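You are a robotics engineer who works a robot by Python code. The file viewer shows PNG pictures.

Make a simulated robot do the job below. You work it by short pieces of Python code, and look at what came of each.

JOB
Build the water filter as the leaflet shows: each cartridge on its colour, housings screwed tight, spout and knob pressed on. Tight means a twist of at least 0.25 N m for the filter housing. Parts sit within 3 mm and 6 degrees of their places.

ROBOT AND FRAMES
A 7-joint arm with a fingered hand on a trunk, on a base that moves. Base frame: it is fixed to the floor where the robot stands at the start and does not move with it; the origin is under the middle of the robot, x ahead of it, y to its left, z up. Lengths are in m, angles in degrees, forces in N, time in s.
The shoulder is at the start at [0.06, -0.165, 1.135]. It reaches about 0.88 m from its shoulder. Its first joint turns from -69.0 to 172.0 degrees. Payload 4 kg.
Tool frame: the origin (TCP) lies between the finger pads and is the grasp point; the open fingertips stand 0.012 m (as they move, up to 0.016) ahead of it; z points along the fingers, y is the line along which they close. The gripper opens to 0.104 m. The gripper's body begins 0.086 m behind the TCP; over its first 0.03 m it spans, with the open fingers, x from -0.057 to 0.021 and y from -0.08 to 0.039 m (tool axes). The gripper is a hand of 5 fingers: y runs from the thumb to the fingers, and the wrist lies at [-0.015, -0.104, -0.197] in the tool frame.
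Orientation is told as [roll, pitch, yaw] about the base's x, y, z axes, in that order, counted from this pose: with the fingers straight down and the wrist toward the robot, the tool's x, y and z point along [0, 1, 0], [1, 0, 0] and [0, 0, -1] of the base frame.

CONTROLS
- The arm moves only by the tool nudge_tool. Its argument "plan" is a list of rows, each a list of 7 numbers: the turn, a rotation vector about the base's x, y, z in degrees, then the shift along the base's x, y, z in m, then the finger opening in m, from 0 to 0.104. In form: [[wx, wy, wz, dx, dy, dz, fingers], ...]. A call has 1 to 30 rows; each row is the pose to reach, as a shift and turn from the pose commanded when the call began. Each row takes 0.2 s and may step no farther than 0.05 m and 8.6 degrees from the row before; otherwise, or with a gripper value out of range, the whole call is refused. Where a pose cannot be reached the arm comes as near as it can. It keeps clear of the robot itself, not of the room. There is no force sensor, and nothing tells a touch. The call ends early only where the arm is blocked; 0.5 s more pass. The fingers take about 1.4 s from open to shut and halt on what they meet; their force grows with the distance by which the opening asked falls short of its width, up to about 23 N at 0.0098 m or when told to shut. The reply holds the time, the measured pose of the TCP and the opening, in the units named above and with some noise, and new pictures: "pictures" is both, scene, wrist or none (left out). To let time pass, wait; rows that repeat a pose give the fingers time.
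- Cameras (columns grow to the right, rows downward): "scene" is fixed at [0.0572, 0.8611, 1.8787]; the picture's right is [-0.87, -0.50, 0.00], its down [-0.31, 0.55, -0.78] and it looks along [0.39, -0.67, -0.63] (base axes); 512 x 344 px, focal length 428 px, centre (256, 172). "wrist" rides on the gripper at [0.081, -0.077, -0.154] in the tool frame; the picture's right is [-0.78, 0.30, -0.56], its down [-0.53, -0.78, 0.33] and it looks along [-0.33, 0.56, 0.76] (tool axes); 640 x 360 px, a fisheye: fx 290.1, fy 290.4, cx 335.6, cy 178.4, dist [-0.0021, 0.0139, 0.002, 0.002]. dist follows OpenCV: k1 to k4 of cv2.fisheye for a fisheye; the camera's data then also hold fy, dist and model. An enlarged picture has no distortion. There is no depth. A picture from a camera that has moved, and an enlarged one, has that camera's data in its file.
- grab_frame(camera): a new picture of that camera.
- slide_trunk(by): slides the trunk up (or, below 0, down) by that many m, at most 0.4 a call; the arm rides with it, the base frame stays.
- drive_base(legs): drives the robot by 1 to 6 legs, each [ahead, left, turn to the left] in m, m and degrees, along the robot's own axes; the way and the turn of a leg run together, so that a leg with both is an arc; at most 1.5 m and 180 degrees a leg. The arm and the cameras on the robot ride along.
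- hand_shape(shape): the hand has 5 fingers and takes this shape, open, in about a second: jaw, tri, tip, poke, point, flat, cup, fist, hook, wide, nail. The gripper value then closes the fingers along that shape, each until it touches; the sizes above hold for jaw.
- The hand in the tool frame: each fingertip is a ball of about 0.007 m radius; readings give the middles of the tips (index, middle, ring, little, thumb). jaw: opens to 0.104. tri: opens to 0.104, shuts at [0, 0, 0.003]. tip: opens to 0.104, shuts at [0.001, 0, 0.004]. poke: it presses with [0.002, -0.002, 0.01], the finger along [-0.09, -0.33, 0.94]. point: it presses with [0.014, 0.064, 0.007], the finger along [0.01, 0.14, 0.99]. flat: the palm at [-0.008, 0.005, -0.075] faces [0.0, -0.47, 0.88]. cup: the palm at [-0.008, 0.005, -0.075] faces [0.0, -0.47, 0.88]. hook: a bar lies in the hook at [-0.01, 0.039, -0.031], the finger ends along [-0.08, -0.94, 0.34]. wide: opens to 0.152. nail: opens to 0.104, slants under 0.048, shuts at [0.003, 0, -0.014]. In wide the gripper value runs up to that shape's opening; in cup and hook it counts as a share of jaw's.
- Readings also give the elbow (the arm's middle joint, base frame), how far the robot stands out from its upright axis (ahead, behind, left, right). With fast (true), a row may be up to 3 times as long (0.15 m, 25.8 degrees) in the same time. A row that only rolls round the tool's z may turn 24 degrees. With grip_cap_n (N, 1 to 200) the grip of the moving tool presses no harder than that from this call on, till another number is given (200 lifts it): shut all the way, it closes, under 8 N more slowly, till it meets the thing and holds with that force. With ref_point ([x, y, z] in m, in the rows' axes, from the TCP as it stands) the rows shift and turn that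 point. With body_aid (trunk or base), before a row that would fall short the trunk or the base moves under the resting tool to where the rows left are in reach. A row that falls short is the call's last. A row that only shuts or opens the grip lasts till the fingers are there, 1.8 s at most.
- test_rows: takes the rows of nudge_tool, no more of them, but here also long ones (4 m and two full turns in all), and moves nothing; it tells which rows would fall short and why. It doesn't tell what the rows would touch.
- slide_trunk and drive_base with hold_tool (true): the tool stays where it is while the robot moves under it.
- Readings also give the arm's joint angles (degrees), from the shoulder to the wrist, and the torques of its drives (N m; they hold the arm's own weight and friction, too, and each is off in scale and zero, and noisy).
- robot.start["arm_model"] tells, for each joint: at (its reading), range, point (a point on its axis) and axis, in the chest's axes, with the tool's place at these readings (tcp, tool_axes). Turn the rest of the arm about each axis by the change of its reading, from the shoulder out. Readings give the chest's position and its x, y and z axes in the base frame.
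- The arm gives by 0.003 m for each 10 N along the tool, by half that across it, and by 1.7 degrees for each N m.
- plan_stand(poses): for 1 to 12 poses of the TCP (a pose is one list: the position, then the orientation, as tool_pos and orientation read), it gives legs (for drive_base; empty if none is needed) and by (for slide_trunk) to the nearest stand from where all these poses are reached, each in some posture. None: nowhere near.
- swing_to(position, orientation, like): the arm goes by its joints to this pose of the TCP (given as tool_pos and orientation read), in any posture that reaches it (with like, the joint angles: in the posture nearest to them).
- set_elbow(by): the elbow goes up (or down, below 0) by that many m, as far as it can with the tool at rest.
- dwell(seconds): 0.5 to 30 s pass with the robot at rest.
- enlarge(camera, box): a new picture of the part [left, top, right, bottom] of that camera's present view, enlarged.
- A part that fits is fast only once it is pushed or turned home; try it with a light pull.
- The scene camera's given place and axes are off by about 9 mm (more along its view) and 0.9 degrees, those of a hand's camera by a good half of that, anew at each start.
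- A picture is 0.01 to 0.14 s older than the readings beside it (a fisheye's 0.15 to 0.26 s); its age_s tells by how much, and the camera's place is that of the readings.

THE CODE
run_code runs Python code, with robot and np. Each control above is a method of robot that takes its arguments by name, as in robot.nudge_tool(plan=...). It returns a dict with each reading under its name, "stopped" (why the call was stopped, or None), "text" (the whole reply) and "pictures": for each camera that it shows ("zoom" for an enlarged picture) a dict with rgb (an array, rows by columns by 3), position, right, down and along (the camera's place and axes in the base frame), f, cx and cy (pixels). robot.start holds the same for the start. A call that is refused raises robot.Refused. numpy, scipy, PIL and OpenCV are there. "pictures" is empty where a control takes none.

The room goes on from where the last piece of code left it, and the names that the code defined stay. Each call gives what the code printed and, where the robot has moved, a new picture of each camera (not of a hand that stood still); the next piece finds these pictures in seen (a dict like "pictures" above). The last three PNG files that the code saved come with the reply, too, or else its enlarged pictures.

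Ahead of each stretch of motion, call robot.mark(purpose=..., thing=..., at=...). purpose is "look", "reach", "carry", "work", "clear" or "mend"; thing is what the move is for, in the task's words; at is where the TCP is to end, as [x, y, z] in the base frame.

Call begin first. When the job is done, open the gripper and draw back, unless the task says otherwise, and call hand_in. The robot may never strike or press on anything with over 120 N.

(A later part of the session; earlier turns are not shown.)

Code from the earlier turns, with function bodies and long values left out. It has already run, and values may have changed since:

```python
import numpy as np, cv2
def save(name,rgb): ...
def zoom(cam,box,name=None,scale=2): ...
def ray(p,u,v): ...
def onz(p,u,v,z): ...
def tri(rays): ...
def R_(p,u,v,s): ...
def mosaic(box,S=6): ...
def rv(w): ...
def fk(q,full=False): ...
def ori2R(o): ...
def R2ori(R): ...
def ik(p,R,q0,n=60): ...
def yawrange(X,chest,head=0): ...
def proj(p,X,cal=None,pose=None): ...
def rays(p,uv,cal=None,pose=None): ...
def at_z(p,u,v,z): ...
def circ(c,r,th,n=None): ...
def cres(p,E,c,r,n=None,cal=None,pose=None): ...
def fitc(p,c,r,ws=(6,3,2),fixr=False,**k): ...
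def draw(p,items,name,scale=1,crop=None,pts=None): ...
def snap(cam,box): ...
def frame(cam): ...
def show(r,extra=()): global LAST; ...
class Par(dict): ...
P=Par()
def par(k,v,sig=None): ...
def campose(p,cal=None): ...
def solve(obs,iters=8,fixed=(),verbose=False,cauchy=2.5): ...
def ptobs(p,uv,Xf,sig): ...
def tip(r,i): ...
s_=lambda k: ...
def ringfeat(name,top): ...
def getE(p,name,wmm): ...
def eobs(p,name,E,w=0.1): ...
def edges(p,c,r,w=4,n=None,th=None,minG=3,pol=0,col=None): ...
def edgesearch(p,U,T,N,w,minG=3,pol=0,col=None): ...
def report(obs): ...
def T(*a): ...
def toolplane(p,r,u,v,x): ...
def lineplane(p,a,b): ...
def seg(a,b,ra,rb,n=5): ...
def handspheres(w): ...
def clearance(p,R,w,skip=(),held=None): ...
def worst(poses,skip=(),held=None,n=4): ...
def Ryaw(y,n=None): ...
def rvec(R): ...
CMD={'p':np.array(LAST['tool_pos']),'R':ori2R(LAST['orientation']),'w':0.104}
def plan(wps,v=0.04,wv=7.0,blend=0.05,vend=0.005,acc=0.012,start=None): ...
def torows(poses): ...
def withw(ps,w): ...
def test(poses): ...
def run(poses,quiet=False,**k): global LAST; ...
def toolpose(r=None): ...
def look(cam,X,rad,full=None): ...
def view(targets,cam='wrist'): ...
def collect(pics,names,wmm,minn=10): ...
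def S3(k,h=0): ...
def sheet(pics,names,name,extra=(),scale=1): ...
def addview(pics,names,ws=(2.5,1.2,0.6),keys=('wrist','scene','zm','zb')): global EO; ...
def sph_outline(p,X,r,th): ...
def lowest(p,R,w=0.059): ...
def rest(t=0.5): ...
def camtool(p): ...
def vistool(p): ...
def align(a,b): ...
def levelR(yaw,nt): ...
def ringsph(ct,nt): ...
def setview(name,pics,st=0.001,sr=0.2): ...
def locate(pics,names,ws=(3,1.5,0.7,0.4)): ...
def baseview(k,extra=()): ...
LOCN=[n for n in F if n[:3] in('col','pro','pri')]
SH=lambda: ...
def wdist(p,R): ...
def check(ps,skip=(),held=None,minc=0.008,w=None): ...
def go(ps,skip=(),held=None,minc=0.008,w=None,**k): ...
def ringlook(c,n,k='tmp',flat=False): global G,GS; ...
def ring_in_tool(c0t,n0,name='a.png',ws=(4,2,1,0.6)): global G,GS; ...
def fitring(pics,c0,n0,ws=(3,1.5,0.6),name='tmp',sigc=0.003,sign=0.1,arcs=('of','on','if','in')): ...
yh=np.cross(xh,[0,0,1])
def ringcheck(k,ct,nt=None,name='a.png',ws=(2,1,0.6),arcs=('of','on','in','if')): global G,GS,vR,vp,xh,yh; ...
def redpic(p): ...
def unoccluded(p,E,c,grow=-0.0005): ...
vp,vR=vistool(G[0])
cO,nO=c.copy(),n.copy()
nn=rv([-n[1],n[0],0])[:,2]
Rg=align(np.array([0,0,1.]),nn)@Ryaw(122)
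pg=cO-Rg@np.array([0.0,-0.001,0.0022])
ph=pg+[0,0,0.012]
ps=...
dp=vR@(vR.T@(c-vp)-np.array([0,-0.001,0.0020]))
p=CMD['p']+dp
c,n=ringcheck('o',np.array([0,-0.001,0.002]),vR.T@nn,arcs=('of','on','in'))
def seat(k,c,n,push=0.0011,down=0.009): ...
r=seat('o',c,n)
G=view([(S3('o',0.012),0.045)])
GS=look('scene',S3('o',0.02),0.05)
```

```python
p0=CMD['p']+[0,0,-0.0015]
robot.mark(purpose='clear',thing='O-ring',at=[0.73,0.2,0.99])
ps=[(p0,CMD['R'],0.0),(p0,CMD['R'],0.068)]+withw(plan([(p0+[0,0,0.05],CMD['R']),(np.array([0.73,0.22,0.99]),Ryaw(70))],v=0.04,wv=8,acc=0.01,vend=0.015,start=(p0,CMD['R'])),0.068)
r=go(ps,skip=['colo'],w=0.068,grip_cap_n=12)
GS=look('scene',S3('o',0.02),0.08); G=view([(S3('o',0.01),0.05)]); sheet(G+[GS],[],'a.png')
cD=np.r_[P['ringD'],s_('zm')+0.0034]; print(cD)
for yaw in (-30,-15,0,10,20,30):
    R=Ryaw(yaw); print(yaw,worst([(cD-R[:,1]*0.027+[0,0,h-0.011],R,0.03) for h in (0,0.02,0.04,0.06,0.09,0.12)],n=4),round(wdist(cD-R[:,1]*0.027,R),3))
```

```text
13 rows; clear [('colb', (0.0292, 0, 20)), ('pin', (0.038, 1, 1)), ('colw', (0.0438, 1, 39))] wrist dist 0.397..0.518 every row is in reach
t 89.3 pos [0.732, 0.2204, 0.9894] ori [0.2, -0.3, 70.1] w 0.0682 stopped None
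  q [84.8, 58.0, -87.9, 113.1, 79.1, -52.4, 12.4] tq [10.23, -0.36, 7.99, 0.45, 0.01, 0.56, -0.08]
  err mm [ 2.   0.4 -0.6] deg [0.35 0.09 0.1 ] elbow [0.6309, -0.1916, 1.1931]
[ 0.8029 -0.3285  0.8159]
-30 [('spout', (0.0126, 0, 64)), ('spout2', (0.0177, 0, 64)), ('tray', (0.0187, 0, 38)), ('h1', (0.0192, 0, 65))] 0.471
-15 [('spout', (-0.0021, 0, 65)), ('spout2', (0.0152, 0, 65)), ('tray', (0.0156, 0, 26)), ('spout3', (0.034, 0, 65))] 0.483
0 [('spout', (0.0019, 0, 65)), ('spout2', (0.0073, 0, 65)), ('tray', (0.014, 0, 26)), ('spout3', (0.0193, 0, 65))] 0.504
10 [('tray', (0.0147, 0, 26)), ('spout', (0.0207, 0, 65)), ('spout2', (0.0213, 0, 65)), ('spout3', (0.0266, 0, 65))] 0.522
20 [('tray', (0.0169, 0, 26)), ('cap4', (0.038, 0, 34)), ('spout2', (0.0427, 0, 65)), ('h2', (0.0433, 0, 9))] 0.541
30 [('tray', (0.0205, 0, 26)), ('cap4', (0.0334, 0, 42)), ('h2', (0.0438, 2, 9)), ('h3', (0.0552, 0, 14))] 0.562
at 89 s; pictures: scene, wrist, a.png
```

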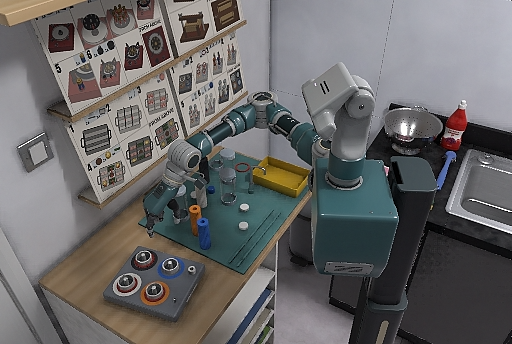

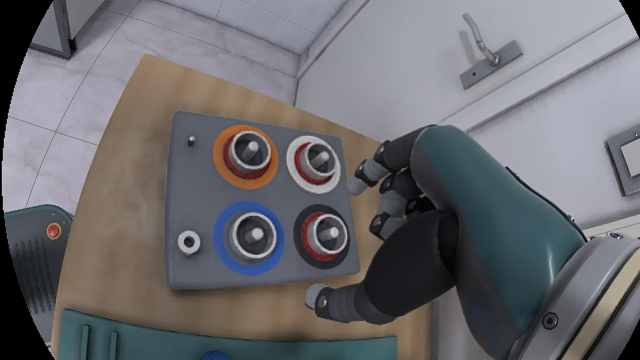

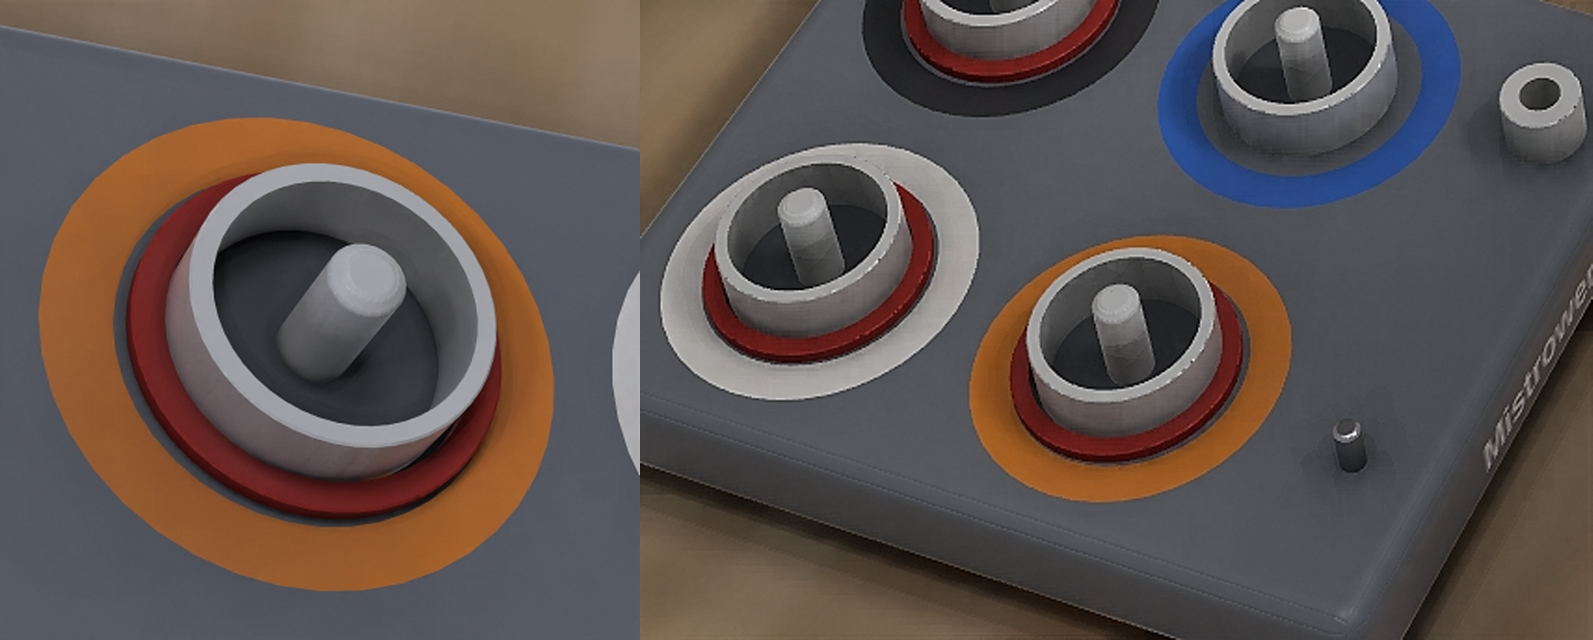

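```python
RD_=Ryaw(38); pgD=cD-RD_[:,1]*0.0265-RD_[:,0]*0.003; pgD[2]=s_('zm')+0.003
robot.mark(purpose='reach',thing='O-ring',at=list(map(float,pgD-[0,0,0.01])))
r=robot.hand_shape(shape='nail'); show(r); CMD['w']=0.104
ps=withw(plan([(np.array([0.76,-0.1,1.0]),Ryaw(45)),(np.r_[pgD[:2],1.0],RD_),(pgD,RD_)],blend=[0.1,0.05],v=0.048,vend=0.003),0.015)
r=go(ps+[ps[-1]],w=0.04,grip_cap_n=12); print(r['fingertips'])
d=ringlook(cD,[0,0],flat=True)
```

```text
t 90.2 pos [0.7318, 0.2205, 0.9893] ori [0.2, -0.3, 70.1] w 0.0994 stopped None
  q [84.8, 57.9, -87.9, 113.1, 79.1, -52.4, 12.3] tq [10.62, 0.2, 7.94, 0.66, -0.09, 0.57, -0.03]
22 rows; clear [('tray', (0.0261, 19, 23)), ('cap4', (0.0346, 21, 34)), ('h1', (0.043, 7, 20))] wrist dist 0.365..0.583 every row is in reach
t 95.4 pos [0.7833, -0.348, 0.8168] ori [-0.1, 0.0, 38.3] w 0.0157 stopped None
  q [94.1, 96.8, -134.1, 65.3, 156.6, -38.8, -85.4] tq [2.21, -2.24, 6.22, -2.26, 0.67, 0.19, -0.02]
  err mm [-0.6 -0.8  1.3] deg [-0.08 -0.06  0.3 ] elbow [0.4583, -0.3451, 1.2016]
[[0.0027, 0.0149, -0.0147], [-0.0093, -0.0042, -0.0471], [-0.0253, -0.007, -0.0557], [-0.0359, -0.0079, -0.0606], [0.0018, -0.0155, -0.0144]]
[('of', 12, -0.08), ('on', 22, 0.12), ('if', 19, 0.05), ('in', 24, -0.12)] [ 0.802  -0.3288  0.8171] [0. 0.] [0.0002 0.0001 0.0002]
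ring in tool [ 0.0037  0.0268 -0.    ] ring-tool (base axes) [0.0188 0.0195 0.0001] read-cmd [-0.6762 -1.1797  1.4701]
at 95 s; pictures: scene, wrist, a.png
```

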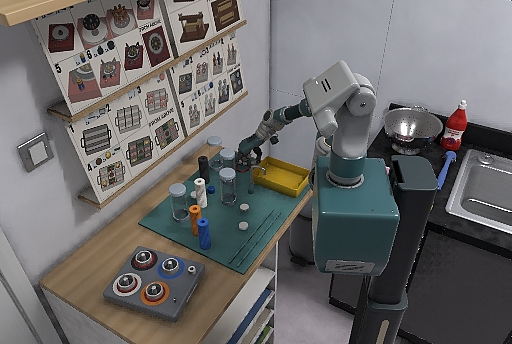

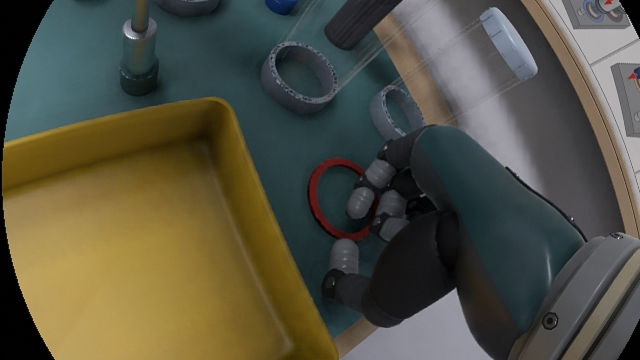

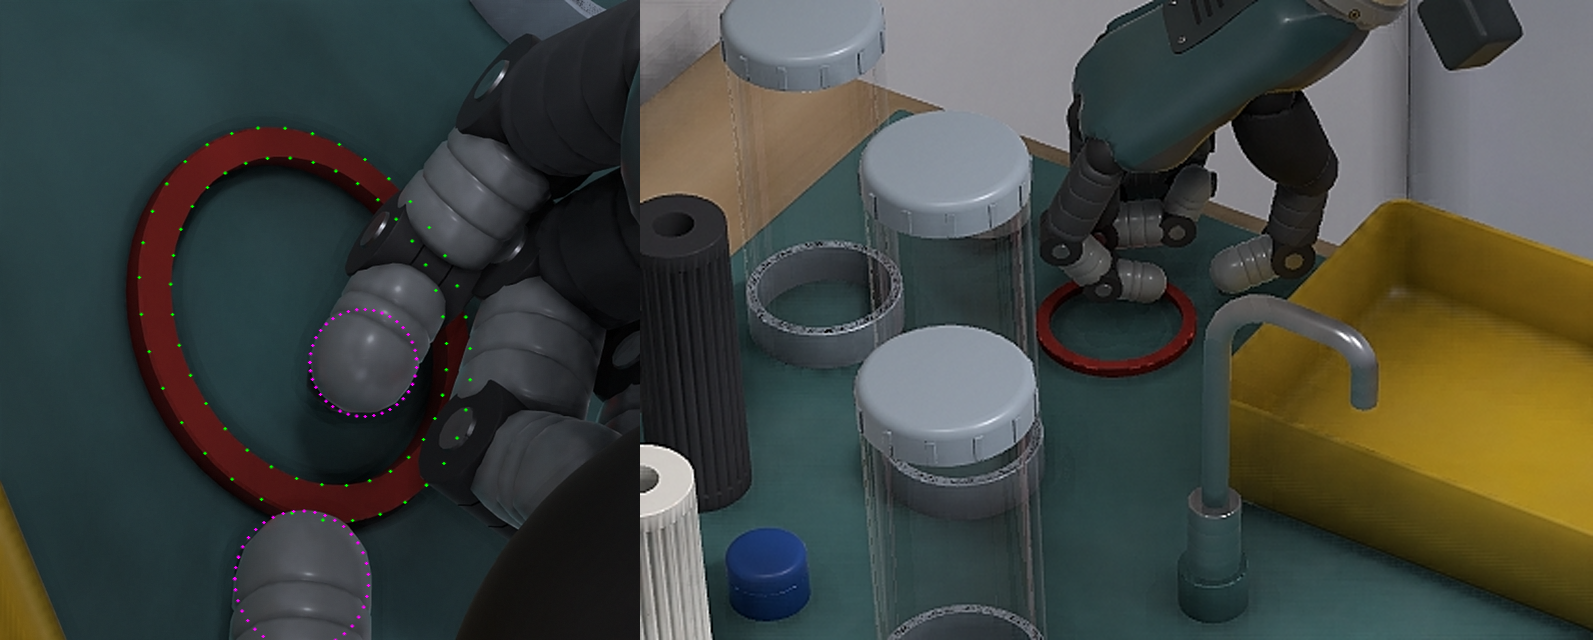

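```python
VD=view([(np.array([0.8092,-0.232,0.82]),0.045),(np.array([0.6962,-0.2131,0.835]),0.04),(np.array([0.8988,-0.2795,0.82]),0.045)]); VD+=G
for p in VD: p['view']=G[0]['view']
p=CMD['p']+[-0.0002,0.0004,-0.0093]
r=run(withw(plan([(p,CMD['R'])],v=0.005,acc=0.004,vend=0.0015),0.015)+[(p,CMD['R'],0.015)],quiet=True)
G=view([(cD,0.045)]); vp,vR=vistool(G[0]); c,n=fitring(G,cD,[0,0],sign=1e-4); print('ring in tool',vR.T@(c-vp))
assert (vR.T@(c-vp))[2]<-0.0078
r=run([(p,CMD['R'],0.0)],grip_cap_n=5); print(r['fingertips'])
robot.mark(purpose='carry',thing='O-ring',at=[0.697,0.226,0.857])
r=run([(p+[0,0,h],CMD['R'],0.0) for h in (0.004,0.012,0.02,0.028,0.036)]); print(r['fingertips'])
ct,nt=ring_in_tool((0.002,0.0245,-0.009),[0,0])
```

```text
[('of', 9, -0.06), ('on', 23, 0.11), ('if', 9, 0.04), ('in', 24, -0.14)] [ 0.804  -0.3288  0.8156] [ 0. -0.] [0.0002 0.0001 0.0003]
ring in tool [ 0.0026  0.0272 -0.0089]
t 97.9 pos [0.7843, -0.3476, 0.8061] ori [0.0, 0.0, 38.2] w 0.0 stopped None
  q [94.6, 95.1, -138.0, 63.8, 162.4, -38.1, -89.3] tq [2.78, -3.65, 5.57, -3.28, 0.76, 0.16, -0.09]
  err mm [ 0.6 -0.8 -0.1] deg [-0.   0.   0.2] elbow [0.4638, -0.3407, 1.1984]
[[0.0049, 0.0054, -0.0133], [-0.0091, -0.0037, -0.0477], [-0.0247, -0.0072, -0.0558], [-0.0358, -0.008, -0.0633], [0.0033, -0.0097, -0.0151]]
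t 99.9 pos [0.7846, -0.3484, 0.8428] ori [0.0, 0.0, 38.3] w 0.0 stopped None
  q [91.9, 100.1, -125.1, 68.4, 146.3, -41.2, -77.5] tq [2.65, -2.07, 6.38, -2.24, 0.75, 0.22, -0.04]
  err mm [ 0.9 -1.6  0.6] deg [-0.   0.   0.3] elbow [0.4368, -0.3495, 1.2013]
[[0.0054, 0.0048, -0.0134], [-0.01, -0.0029, -0.057], [-0.0256, -0.005, -0.0648], [-0.0373, -0.0058, -0.07], [0.0017, -0.0099, -0.0149]]
[('of', 4, -0.24), ('on', 20, 0.09), ('if', 19, 0.04), ('in', 24, -0.06)] [ 0.7959 -0.327   0.852 ] [ 0.0036 -0.0105] [0.0004 0.0001 0.0005]
ring top centre in tool [ 0.0078  0.0232 -0.0098] normal [-0.0116 -0.0021 -0.9999]
at 100 s; pictures: scene, wrist, a.png
```

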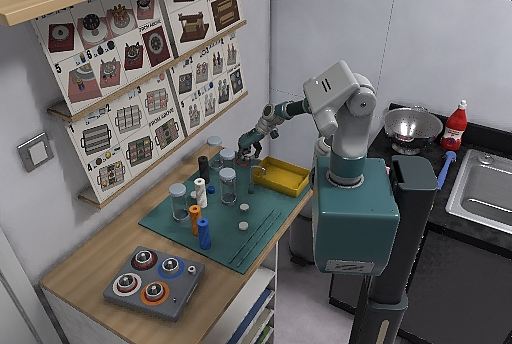

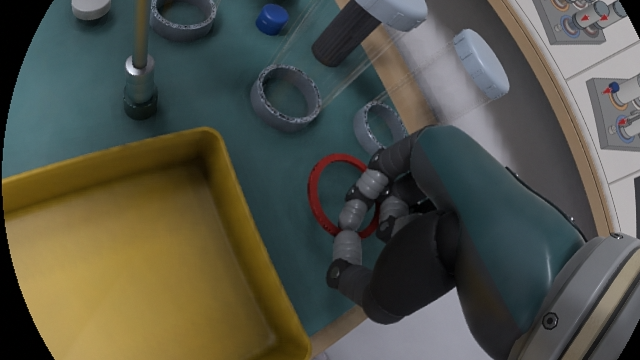

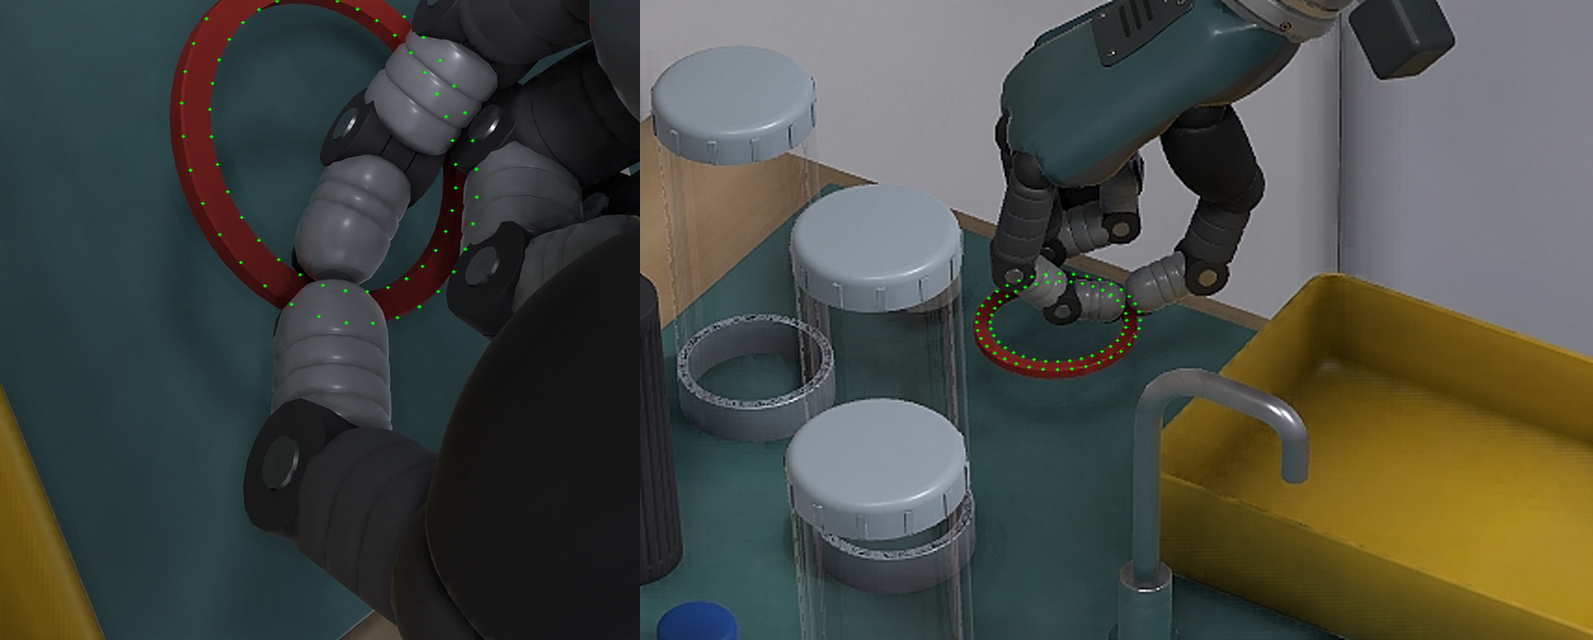

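```python
ct=np.array([0.0078,0.0236,-0.0095]); nt=np.array([0,0,-1.])
Rp=Ryaw(55); ph=S3('b',s_('hcol')+0.0034+0.0095)-Rp@ct
p0=CMD['p'].copy()
ps=withw(plan([(np.r_[p0[:2],0.995],Ryaw(38)),(np.array([0.74,0.0,0.995]),Ryaw(48)),(ph+[0,-0.01,0.11],Rp),(ph-[0.001,0,0.001],Rp)],blend=[0.045,0.08,0.06],v=0.042,acc=0.009,vend=0.003),0.0)
r=go(ps+[ps[-1]],held=ringsph(ct,nt),skip=['colb'],w=0.02)
c,n=ringcheck('b',ct,nt)
```

```text
26 rows; clear [('sock', (0.029, 24, 80)), ('h2', (0.0339, 3, 69)), ('tray', (0.034, 0, 21))] wrist dist 0.337..0.570 every row is in reach
t 105.9 pos [0.7097, 0.2135, 0.8628] ori [0.0, -0.2, 54.8] w 0.0 stopped None
  q [66.6, 55.6, -90.0, 115.6, 44.1, -48.7, 43.7] tq [9.66, 4.21, 7.15, 3.07, -0.38, 0.52, -0.08]
  err mm [ 1.1 -1.5  0.8] deg [ 0.16 -0.12 -0.2 ] elbow [0.6215, -0.1891, 1.1302]
{'v44': (13, 0.066)}
v44 [ 0.0007 -0.0001 -0.0005  0.0009 -0.0015  0.0002] [0.0001 0.0002 0.0002 0.0011 0.0007 0.0005]
[('of', 10, -0.15), ('on', 23, 0.22), ('in', 23, -0.1), ('if', 16, 0.05), ('of', 15, -0.01), ('on', 30, 0.0), ('in', 23, -0.48), ('if', 9, 0.39)] [0.7206 0.2375 0.8709] [0.0104 0.0778] [0.0001 0.0001 0.0002]
offset mm [ 3.8432 -1.271 ] in tool x,y -3.8764295528526707 1.1658333105972079 tilt 4.495547323319217 bottom above rim 0.007922225161701987 in tool [ 0.0041  0.0244 -0.0071] true-cmd [1.3269 0.1975 1.7419]
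at 106 s; pictures: scene, wrist, a.png
```

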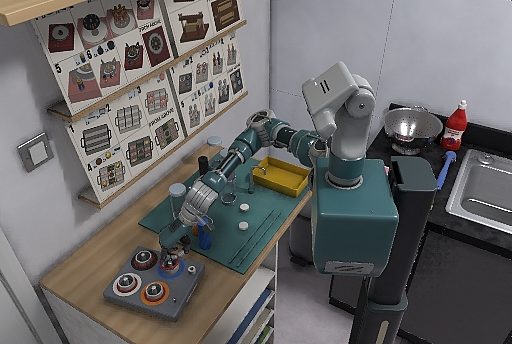

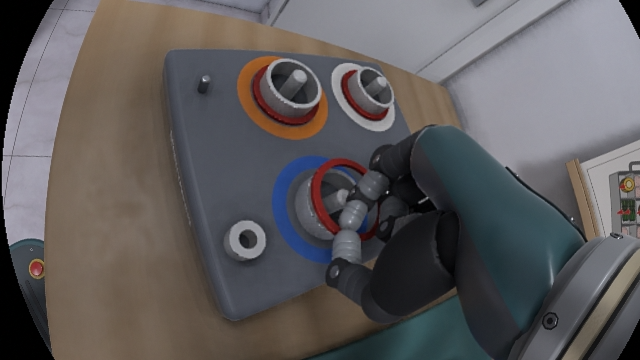

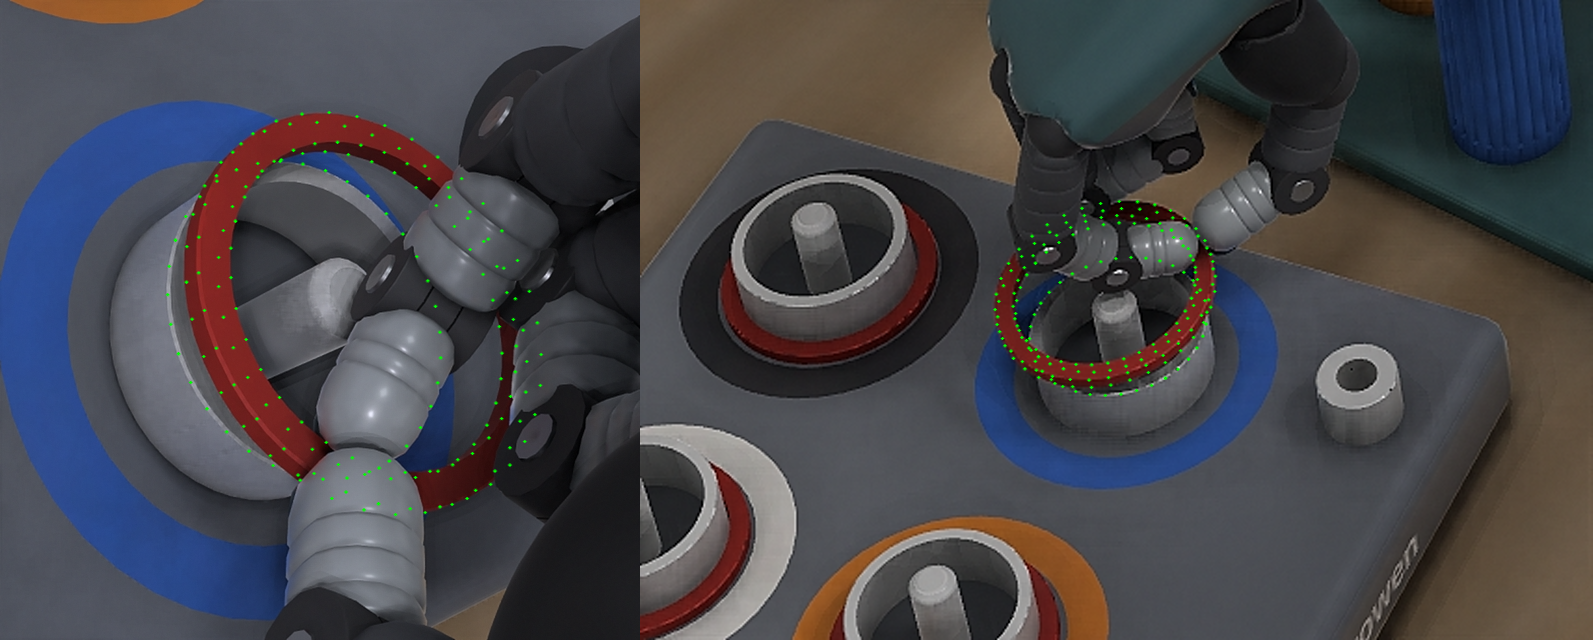

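```python
def trim(k,c,n,hb,frac=1.0,bias=(0,0),cap=None):
    global ct,nt
    ct=vR.T@(c-vp); nn=rv([-n[1],n[0],0])[:,2]; nt=vR.T@nn
    dR=rv(rvec(align(nn,[0,0,1]))*frac)
    cd=S3(k,s_('hcol')+0.0034+hb)+np.r_[bias,0]; dp=(cd-dR@vR@ct)-vp; print('move',dp)
    p=CMD['p']+dp; R=dR@CMD['R']
    r=run([(CMD['p']+dp*.55,rv(rvec(dR)*.55)@CMD['R'],0.0),(p,R,0.0),(p,R,0.0),(p,R,0.0)],**({'grip_cap_n':cap} if cap else {})); print(r['fingertips'])
    return ringcheck(k,ct,nt)
c,n=trim('b',c,n,0.0063,cap=2.5)
```

```text
move [-0.0038  0.0019 -0.0034]
t 107.0 pos [0.706, 0.2167, 0.8588] ori [2.2, -4.1, 54.9] w 0.0 stopped None
  q [64.2, 57.5, -90.0, 116.5, 39.6, -43.2, 46.8] tq [9.9, 3.63, 7.26, 3.56, -0.37, 0.48, -0.08]
  err mm [ 1.1 -0.2  0.3] deg [ 0.16  0.04 -0.02] elbow [0.6174, -0.2017, 1.1298]
[[0.0042, 0.0047, -0.0131], [-0.0091, -0.0036, -0.0538], [-0.0253, -0.006, -0.0613], [-0.0361, -0.0066, -0.067], [0.0026, -0.0102, -0.0155]]
{'v45': (12, 0.06)}
v45 [ 0.0008  0.0002 -0.0002  0.0008 -0.0004  0.0001] [0.0001 0.0002 0.0002 0.0011 0.0007 0.0005]
[('of', 10, -0.1), ('on', 20, 0.19), ('in', 23, -0.07), ('if', 10, 0.06), ('of', 12, 0.06), ('on', 30, 0.04), ('in', 23, -0.48), ('if', 8, 0.41)] [0.7171 0.237  0.8698] [-0.0485 -0.0503] [0.0001 0.0001 0.0002]
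offset mm [ 0.3583 -1.8388] in tool x,y -1.3456995958981697 -1.3032482612779948 tilt 4.002070016772268 bottom above rim 0.006864525158699116 in tool [ 0.0032  0.0245 -0.0086] true-cmd [ 0.9721 -1.0439  0.8859]
at 107 s; pictures: scene, wrist, a.png
```

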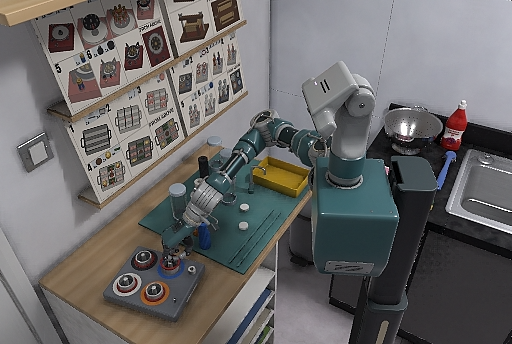

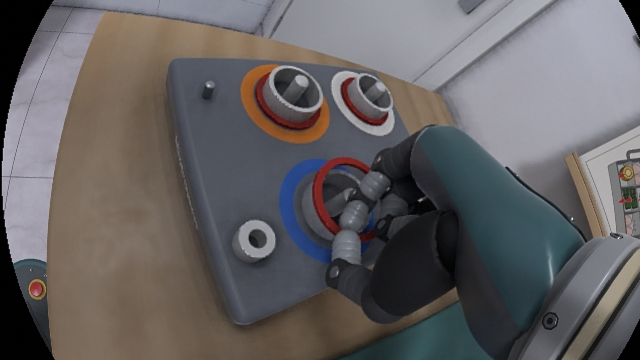

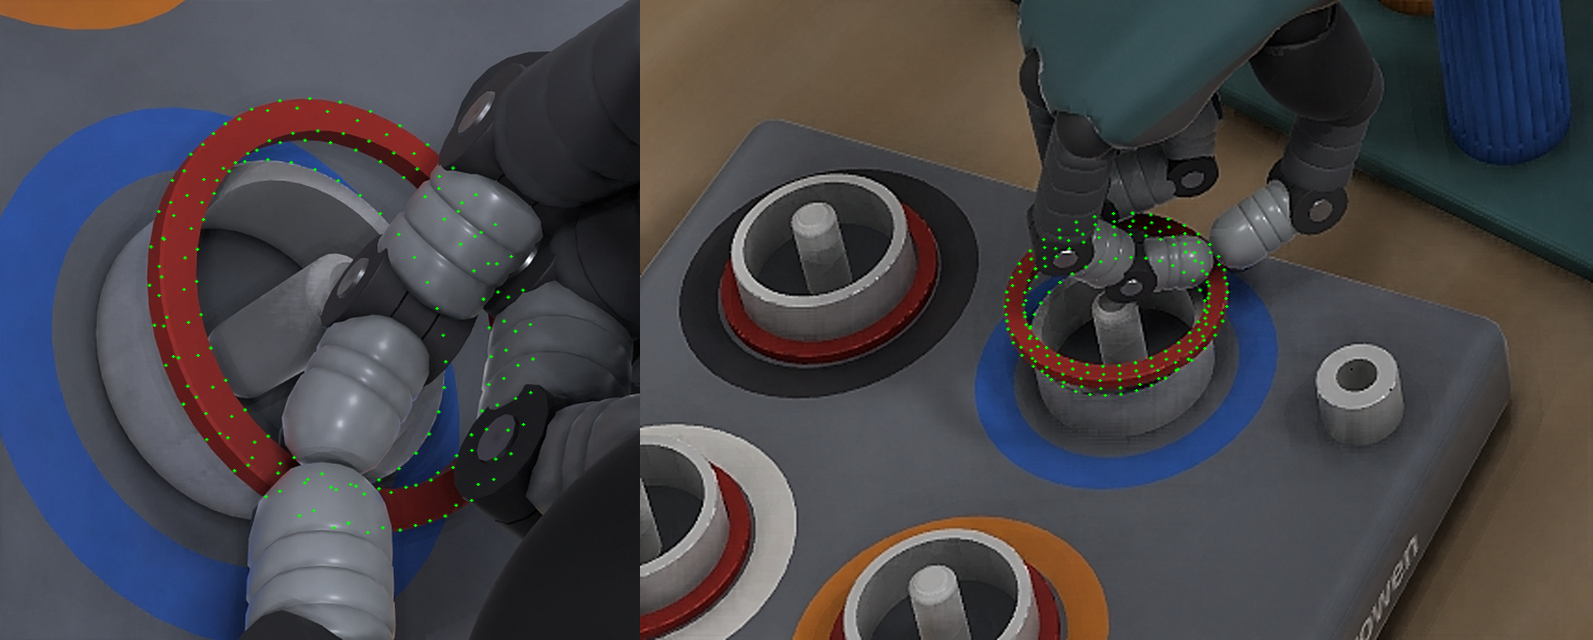

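```python
c,n=trim('b',c,n,0.0066,frac=0.9)
```

```text
move [-0.0008  0.0014  0.0012]
t 107.9 pos [0.7041, 0.2176, 0.8608] ori [2.9, -0.8, 54.9] w 0.0 stopped None
  q [66.4, 56.1, -90.7, 115.2, 45.3, -45.6, 44.2] tq [9.91, 3.1, 7.3, 3.23, -0.44, 0.51, -0.03]
  err mm [ 0.  -0.7  1.1] deg [ 0.46  0.01 -0.  ] elbow [0.6204, -0.1912, 1.1319]
[[0.0042, 0.0047, -0.0131], [-0.0087, -0.0032, -0.0535], [-0.0253, -0.006, -0.0613], [-0.0361, -0.0066, -0.067], [0.0026, -0.0102, -0.0155]]
{'v46': (12, 0.061)}
v46 [ 0.0004 -0.0009 -0.0008  0.0014 -0.0009 -0.0002] [0.0001 0.0002 0.0002 0.0012 0.0007 0.0005]
[('of', 10, -0.11), ('on', 21, 0.16), ('in', 22, -0.12), ('if', 11, 0.07), ('of', 13, -0.03), ('on', 30, 0.2), ('in', 30, -0.49), ('if', 9, 0.22)] [0.7168 0.2386 0.8703] [-0.0138 -0.0152] [0.0001 0.0001 0.0002]
offset mm [ 0.0187 -0.1896] in tool x,y -0.12421960552522375 -0.14447816194543253 tilt 1.1752341868530434 bottom above rim 0.007325744998078306 in tool [ 0.0031  0.0245 -0.0089] true-cmd [ 0.8955 -1.1449  1.2236]
at 108 s; pictures: scene, wrist, a.png
```

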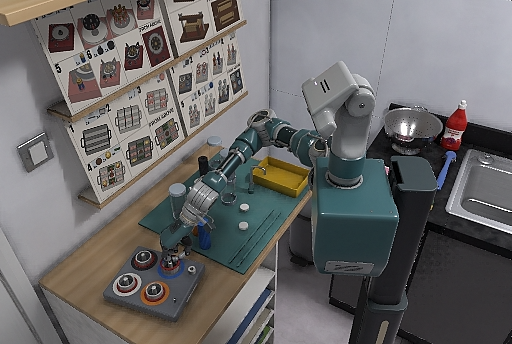

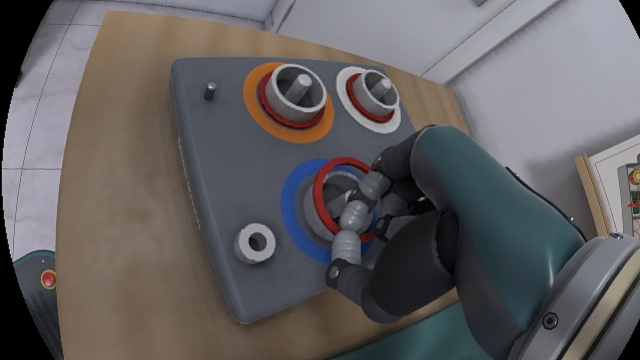

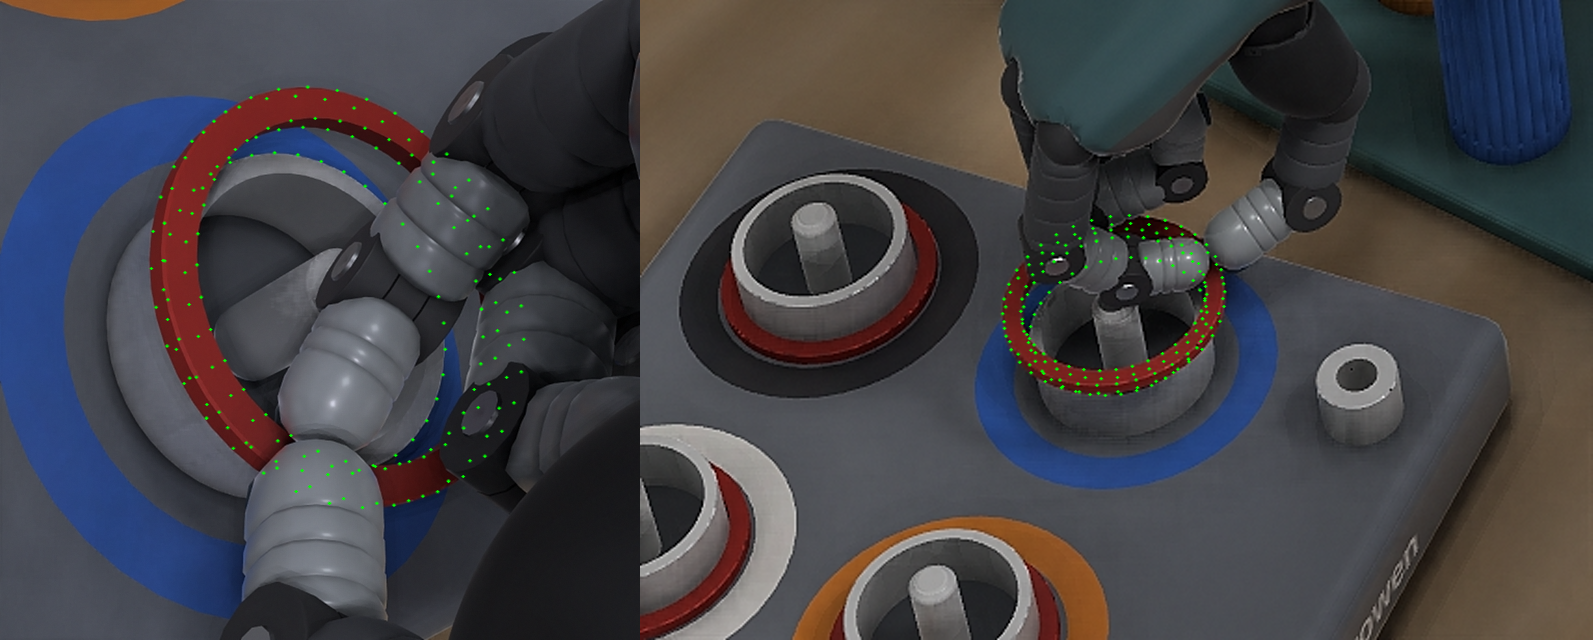

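```python
robot.mark(purpose='clear',thing='O-ring',at=list(map(float,CMD['p']+[0,0,0.035])))
p0=CMD['p'].copy()
r=run([(p0,CMD['R'],0.015)]+withw(plan([(p0+[0,0,0.035],CMD['R'])],v=0.02,acc=0.008,vend=0.01),0.015)); print(r['fingertips'])
G=baseview('b'); GS=look('scene',S3('b',0.02),0.05); sheet(G[:1]+[GS],[],'a.png')
```

```text
t 110.2 pos [0.7033, 0.2179, 0.8944] ori [2.7, -0.9, 54.9] w 0.0148 stopped None
  q [69.7, 57.3, -88.9, 117.9, 50.0, -49.0, 42.7] tq [10.07, 2.74, 7.36, 2.39, -0.33, 0.53, -0.07]
  err mm [-0.8 -0.4 -0.3] deg [ 0.43 -0.21 -0.01] elbow [0.6245, -0.1978, 1.1459]
[[0.0032, 0.0148, -0.0144], [-0.0082, -0.0039, -0.0465], [-0.0248, -0.0073, -0.0545], [-0.0373, -0.0081, -0.0615], [0.003, -0.0143, -0.0147]]
at 110 s; pictures: scene, wrist, a.png
```

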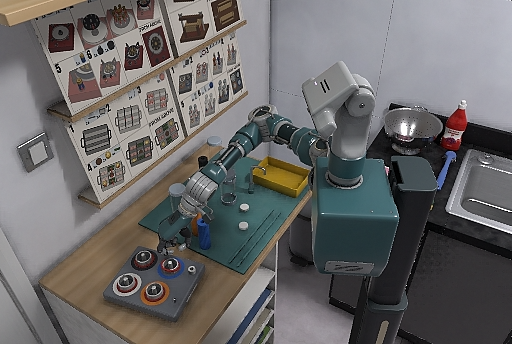

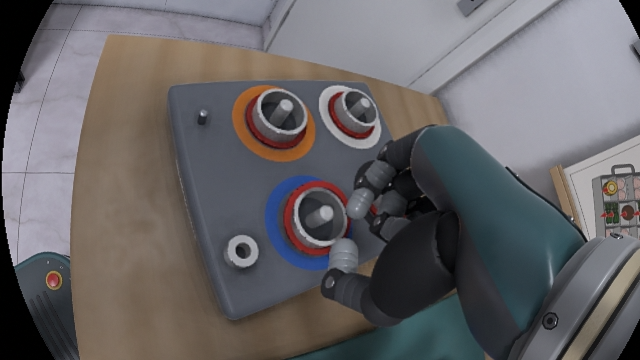

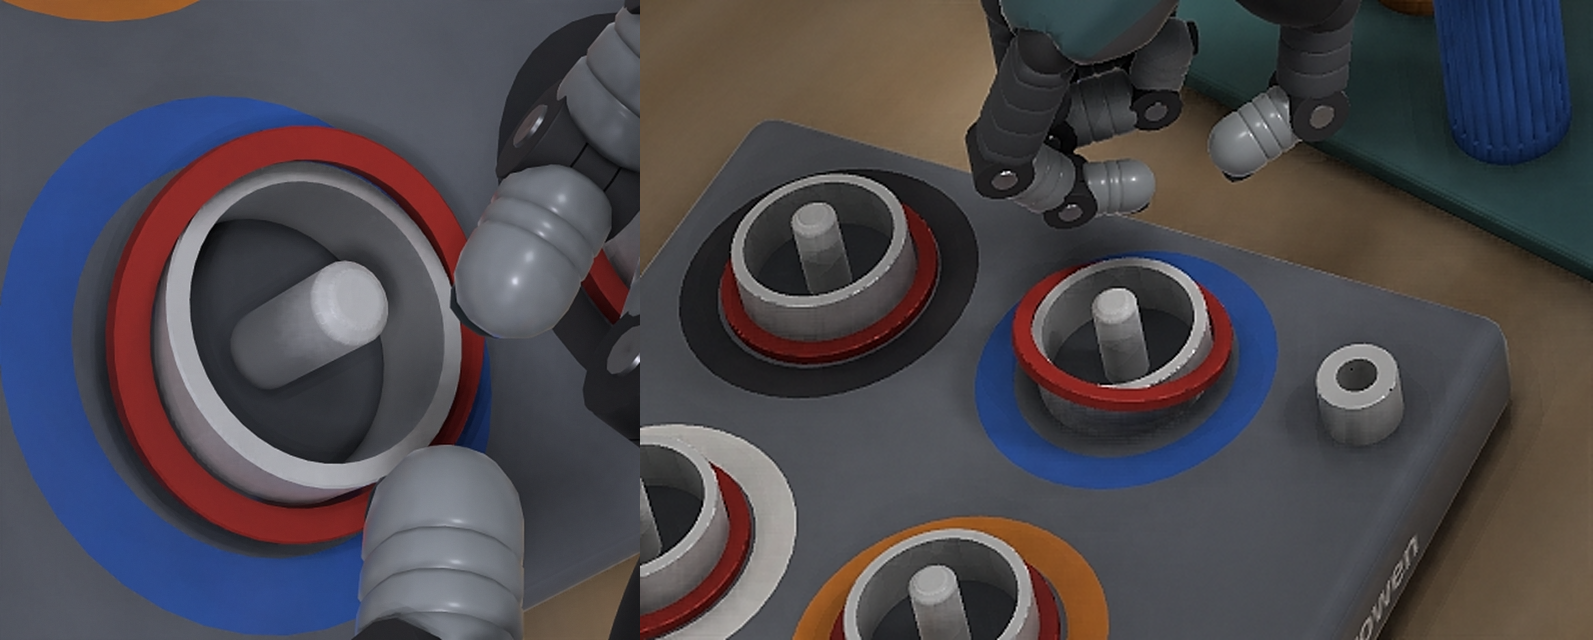

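```python
locate(G,[n for n in LOCN if n[:3]!='col' or n[-1]!='b']); vp,vR=vistool(G[0])
c,n=fitring([G[0],GS],S3('b',0.015)-yh*0.001,-yh[:2]*0.29,ws=(5,3,2,1.2,0.8),sigc=0.003,arcs=('of','on','in'))
print('tilt',np.degrees(np.linalg.norm(n)),'low side azimuth',np.degrees(np.arctan2(n[1],n[0])),'offset',(c-S3('b'))*1000)
sheet(G[:1]+[GS],['tmpof','tmpin','tmpon','tmpif'],'a.png')
cO,nO=c.copy(),n.copy(); nn=rv([-n[1],n[0],0])[:,2]
for yaw in (-35,-20,-5,125,135,145):
    Rg=align(np.array([0,0,1.]),nn)@Ryaw(yaw); pg=cO-Rg@np.array([0.0,-0.001,0.0022]); print(yaw,worst([(pg,Rg,0.07),(pg,Ryaw(yaw),0.07)],skip=['colb'],n=3),wdist(pg,Rg),'thumb centre height',(pg+Rg@[0,-0.037,0.003])[2]-s_('zb'),'index',(pg+Rg@[0,0.035,0.004])[2]-s_('zb'))
```

```text
{'v47': (13, 0.066)}
v47 [ 0.0006  0.0007 -0.0008  0.0025 -0.0005 -0.    ] [0.0002 0.0002 0.0002 0.0011 0.0008 0.0004]
[('of', 13, 0.01), ('on', 29, 0.17), ('in', 29, -0.14), ('of', 20, 0.08), ('on', 30, 0.25), ('in', 30, -0.17)] [0.7164 0.2376 0.8569] [-0.0739 -0.2809] [0.0001 0.0001 0.0002]
tilt 16.644520527086943 low side azimuth -104.73569024866649 offset [-0.3711 -1.195  14.7946]
-35 [('sock', (0.0293, 1, 20)), ('colk', (0.0314, 0, 0)), ('carb', (0.0403, 0, 45))] 0.40271500598705845 thumb centre height 0.017599531014840575 index 0.009498567466547647
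-20 [('sock', (0.0189, 1, 20)), ('colk', (0.0234, 1, 1)), ('carb', (0.0447, 0, 54))] 0.3851391981267931 thumb centre height 0.014974190647914165 index 0.012123907833473946
-5 [('sock', (0.0101, 1, 20)), ('colk', (0.0193, 1, 1)), ('carb', (0.0475, 0, 55))] 0.37273288479643296 thumb centre height 0.012284375725189367 index 0.014813722756198744
125 [('colo', (0.0223, 1, 12)), ('sock', (0.0357, 0, 1)), ('carb', (0.0365, 0, 65))] 0.4911405269314376 thumb centre height 0.0073635714524419305 index 0.01973452702894618
135 [('colo', (0.0272, 1, 11)), ('sock', (0.0281, 0, 1)), ('carb', (0.0374, 0, 65))] 0.5036702683349995 thumb centre height 0.008831166520177014 index 0.018266931961211097
145 [('sock', (0.0206, 0, 1)), ('colo', (0.0335, 1, 11)), ('colk', (0.0395, 0, 20))] 0.5147126842688474 thumb centre height 0.010456667763359295 index 0.016641430718028705
at 110 s; pictures: a.png
```

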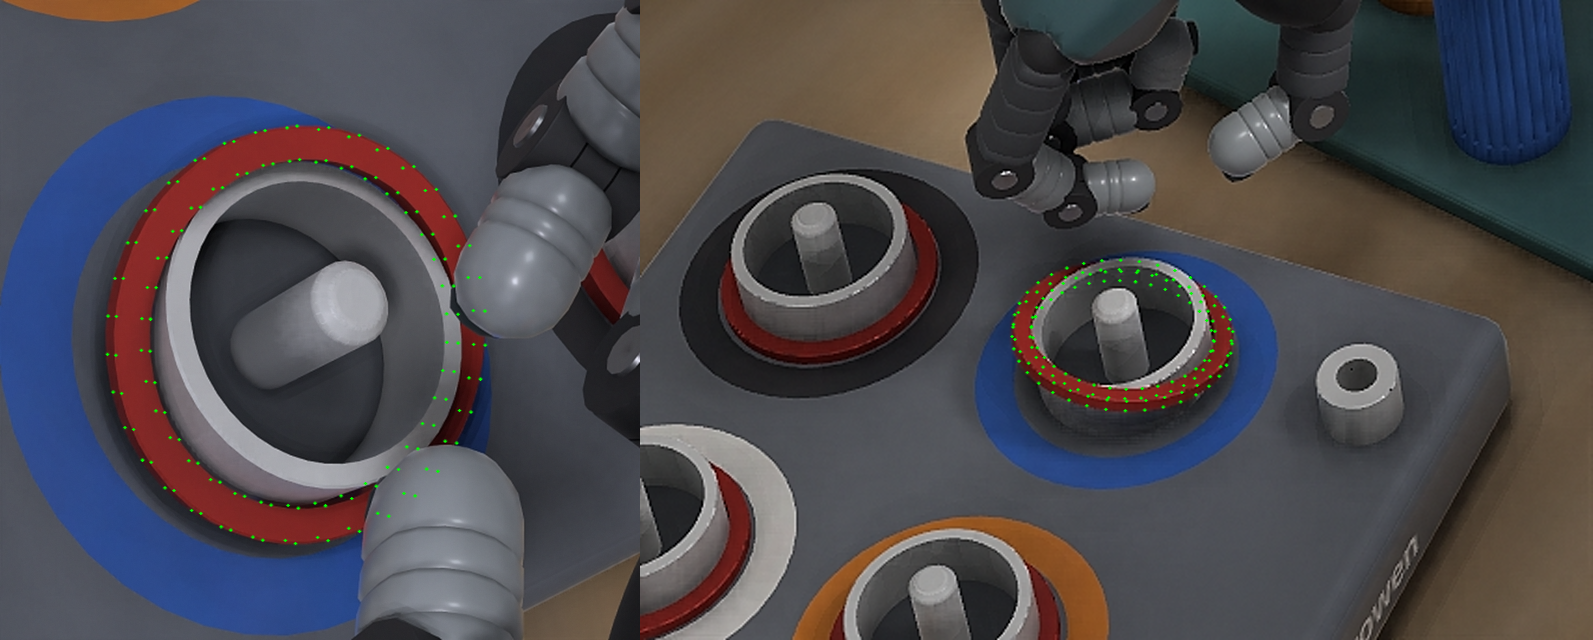

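```python
Rg=align(np.array([0,0,1.]),nn)@Ryaw(-9)
pg=cO-Rg@np.array([-0.0005,0.0005,0.002]); ph=pg+[0,0,0.012]
robot.mark(purpose='mend',thing='O-ring',at=list(map(float,pg)))
ps=withw(plan([(pg+[0,0,0.045],align(np.array([0,0,1.]),nn)@Ryaw(0)),(ph-[0.001,0,0.001],Rg)],blend=0.015,v=0.03,wv=8,acc=0.01,vend=0.003),0.069)
check(ps+withw([(pg,Rg),(pg+[0,0,0.005],align(np.array([0,0,1.]),nn*[.25,.25,1])@Ryaw(-9))],0.06),skip=['colb'],w=0.07,minc=0.005)
r=robot.hand_shape(shape='tri'); show(r); CMD['w']=0.104
r=run(ps+[ps[-1]],grip_cap_n=12); print(r['fingertips'])
c,n=ringcheck('b',Rg.T@(cO-ph),Rg.T@nn,arcs=('of','on','in'))
```

```text
14 rows; clear [('sock', (0.0124, 12, 20)), ('colk', (0.0211, 12, 0)), ('carb', (0.0476, 12, 55))] wrist dist 0.349..0.398 every row is in reach
t 111.1 pos [0.7056, 0.2178, 0.895] ori [2.9, -0.8, 55.0] w 0.0956 stopped None
  q [69.8, 57.4, -88.9, 118.0, 50.1, -49.0, 42.7] tq [9.78, 2.77, 7.45, 2.88, -0.41, 0.55, -0.05]
t 114.0 pos [0.7152, 0.237, 0.8695] ori [16.6, -1.8, -9.4] w 0.0688 stopped None
  q [55.0, 43.2, -80.4, 119.1, 19.0, -88.2, 114.5] tq [9.9, 3.02, 6.87, 4.23, -1.16, 0.04, -0.01]
  err mm [ 0.4 -0.6 -0.4] deg [ 0.01 -0.16 -0.16] elbow [0.6246, -0.1339, 1.0681]
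[[0.008, 0.0414, 0.0045], [-0.0089, 0.0418, 0.003], [-0.0248, -0.0073, -0.0545], [-0.0373, -0.0081, -0.0615], [-0.0003, -0.0425, 0.0028]]
{'v48': (15, 0.057)}
v48 [ 0.0007 -0.0002  0.0007 -0.0017 -0.0005  0.0045] [0.0002 0.0002 0.0002 0.0009 0.0011 0.0004]
[('of', 28, -0.02), ('on', 20, 0.12), ('in', 23, -0.12), ('of', 14, 0.19), ('on', 21, 0.3), ('in', 24, -0.22)] [0.7163 0.2378 0.8569] [-0.0698 -0.2899] [0.0001 0.0001 0.0003]
offset mm [-0.4799 -1.0435] in tool x,y -1.1035053200656106 -0.31845410240277927 tilt 17.086888557204325 bottom above rim -0.006029854270693972 in tool [-0.0029 -0.0006  0.0141] true-cmd [ 1.3652 -1.0922  1.3864]
at 114 s; pictures: scene, wrist, a.png
```

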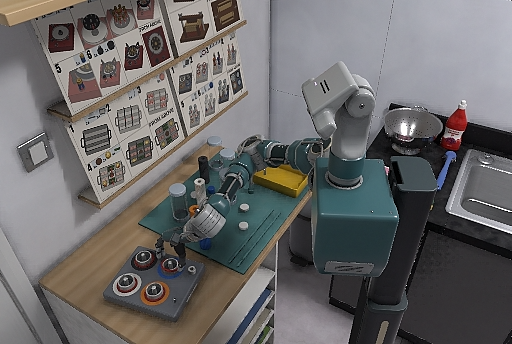

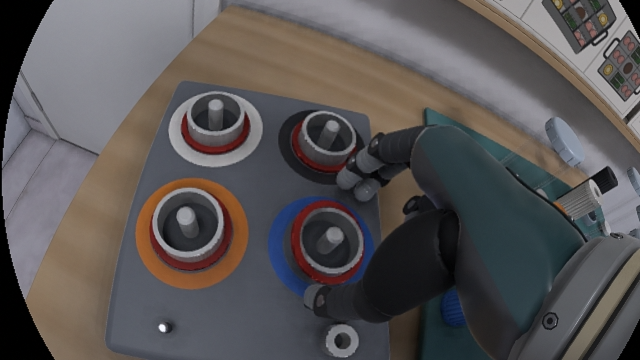

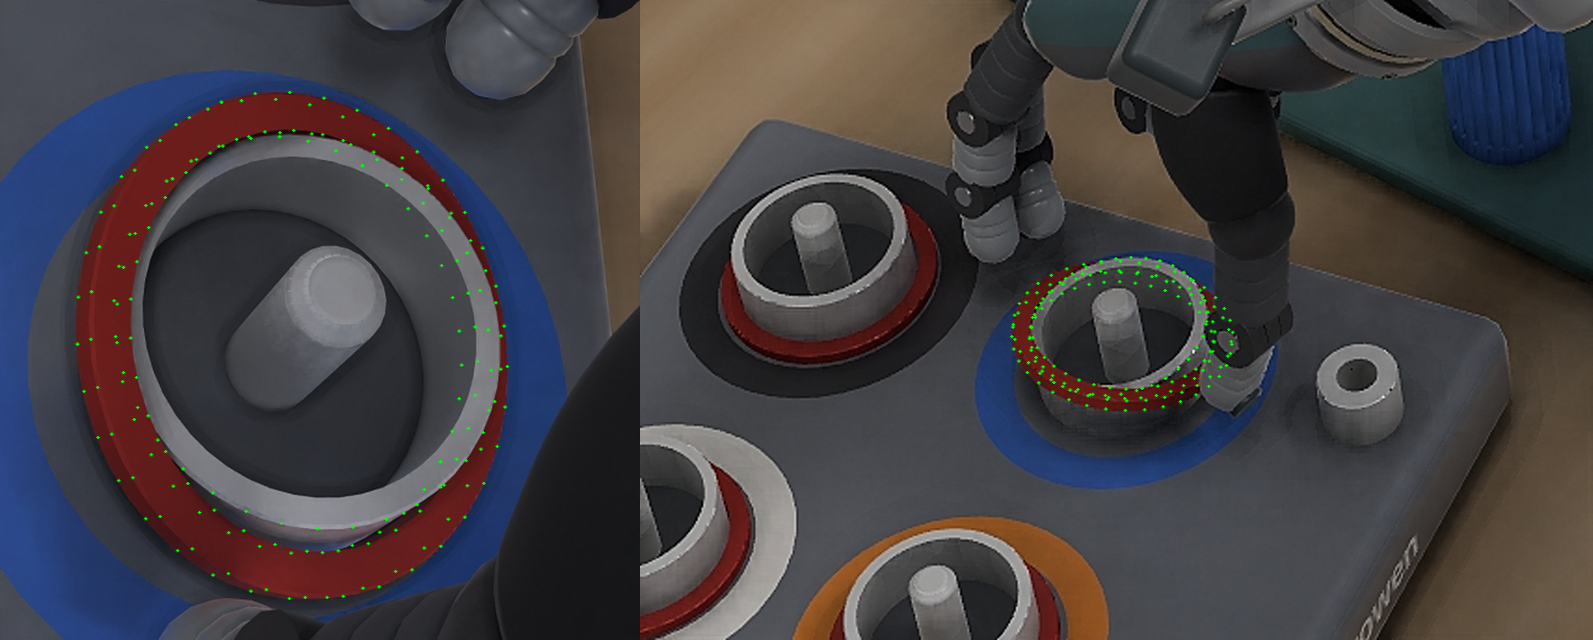

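```python
nn=rv([-n[1],n[0],0])[:,2]
dp=vR@(vR.T@(c-vp)-np.array([-0.0004,0.0003,0.0021])); p=CMD['p']+dp
r=run(withw(plan([(p,CMD['R'])],v=0.006,acc=0.004,vend=0.0015),0.069)+[(p,CMD['R'],0.0)],grip_cap_n=5); print(r['fingertips'])
c,n=ringcheck('b',np.array([0,0,0.002]),vR.T@nn,arcs=('of','on','in'))
```

```text
t 116.4 pos [0.7149, 0.2379, 0.8573] ori [16.4, -1.9, -9.3] w 0.0528 stopped None
  q [53.8, 42.6, -80.9, 117.8, 17.5, -87.1, 114.9] tq [9.76, 2.23, 6.34, 5.07, -0.76, 0.13, -0.06]
  err mm [ 0.4 -0.8 -0.4] deg [-0.21 -0.23 -0.07] elbow [0.6203, -0.1302, 1.0595]
[[0.0093, 0.0327, 0.0036], [-0.0087, 0.0341, 0.0044], [-0.0247, -0.0067, -0.0593], [-0.0359, -0.0084, -0.0669], [-0.0002, -0.0352, 0.0024]]
{'v49': (15, 0.056)}
v49 [-0.0001 -0.0007  0.0005 -0.0008  0.0003 -0.001 ] [0.0002 0.0002 0.0002 0.0009 0.0011 0.0004]
[('of', 18, 0.01), ('on', 18, 0.15), ('in', 19, -0.13), ('of', 7, 0.05), ('on', 19, 0.33), ('in', 21, -0.12)] [0.7163 0.2378 0.8571] [-0.0646 -0.2732] [0.0002 0.0001 0.0003]
offset mm [-0.5033 -0.9902] in tool x,y -1.0558812031983449 -0.3448378398943218 tilt 16.08662687318241 bottom above rim -0.0058159181980035925 in tool [-0.0003  0.0002  0.0012] true-cmd [ 1.4871 -0.8953  0.6775]
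at 116 s; pictures: scene, wrist, a.png
```

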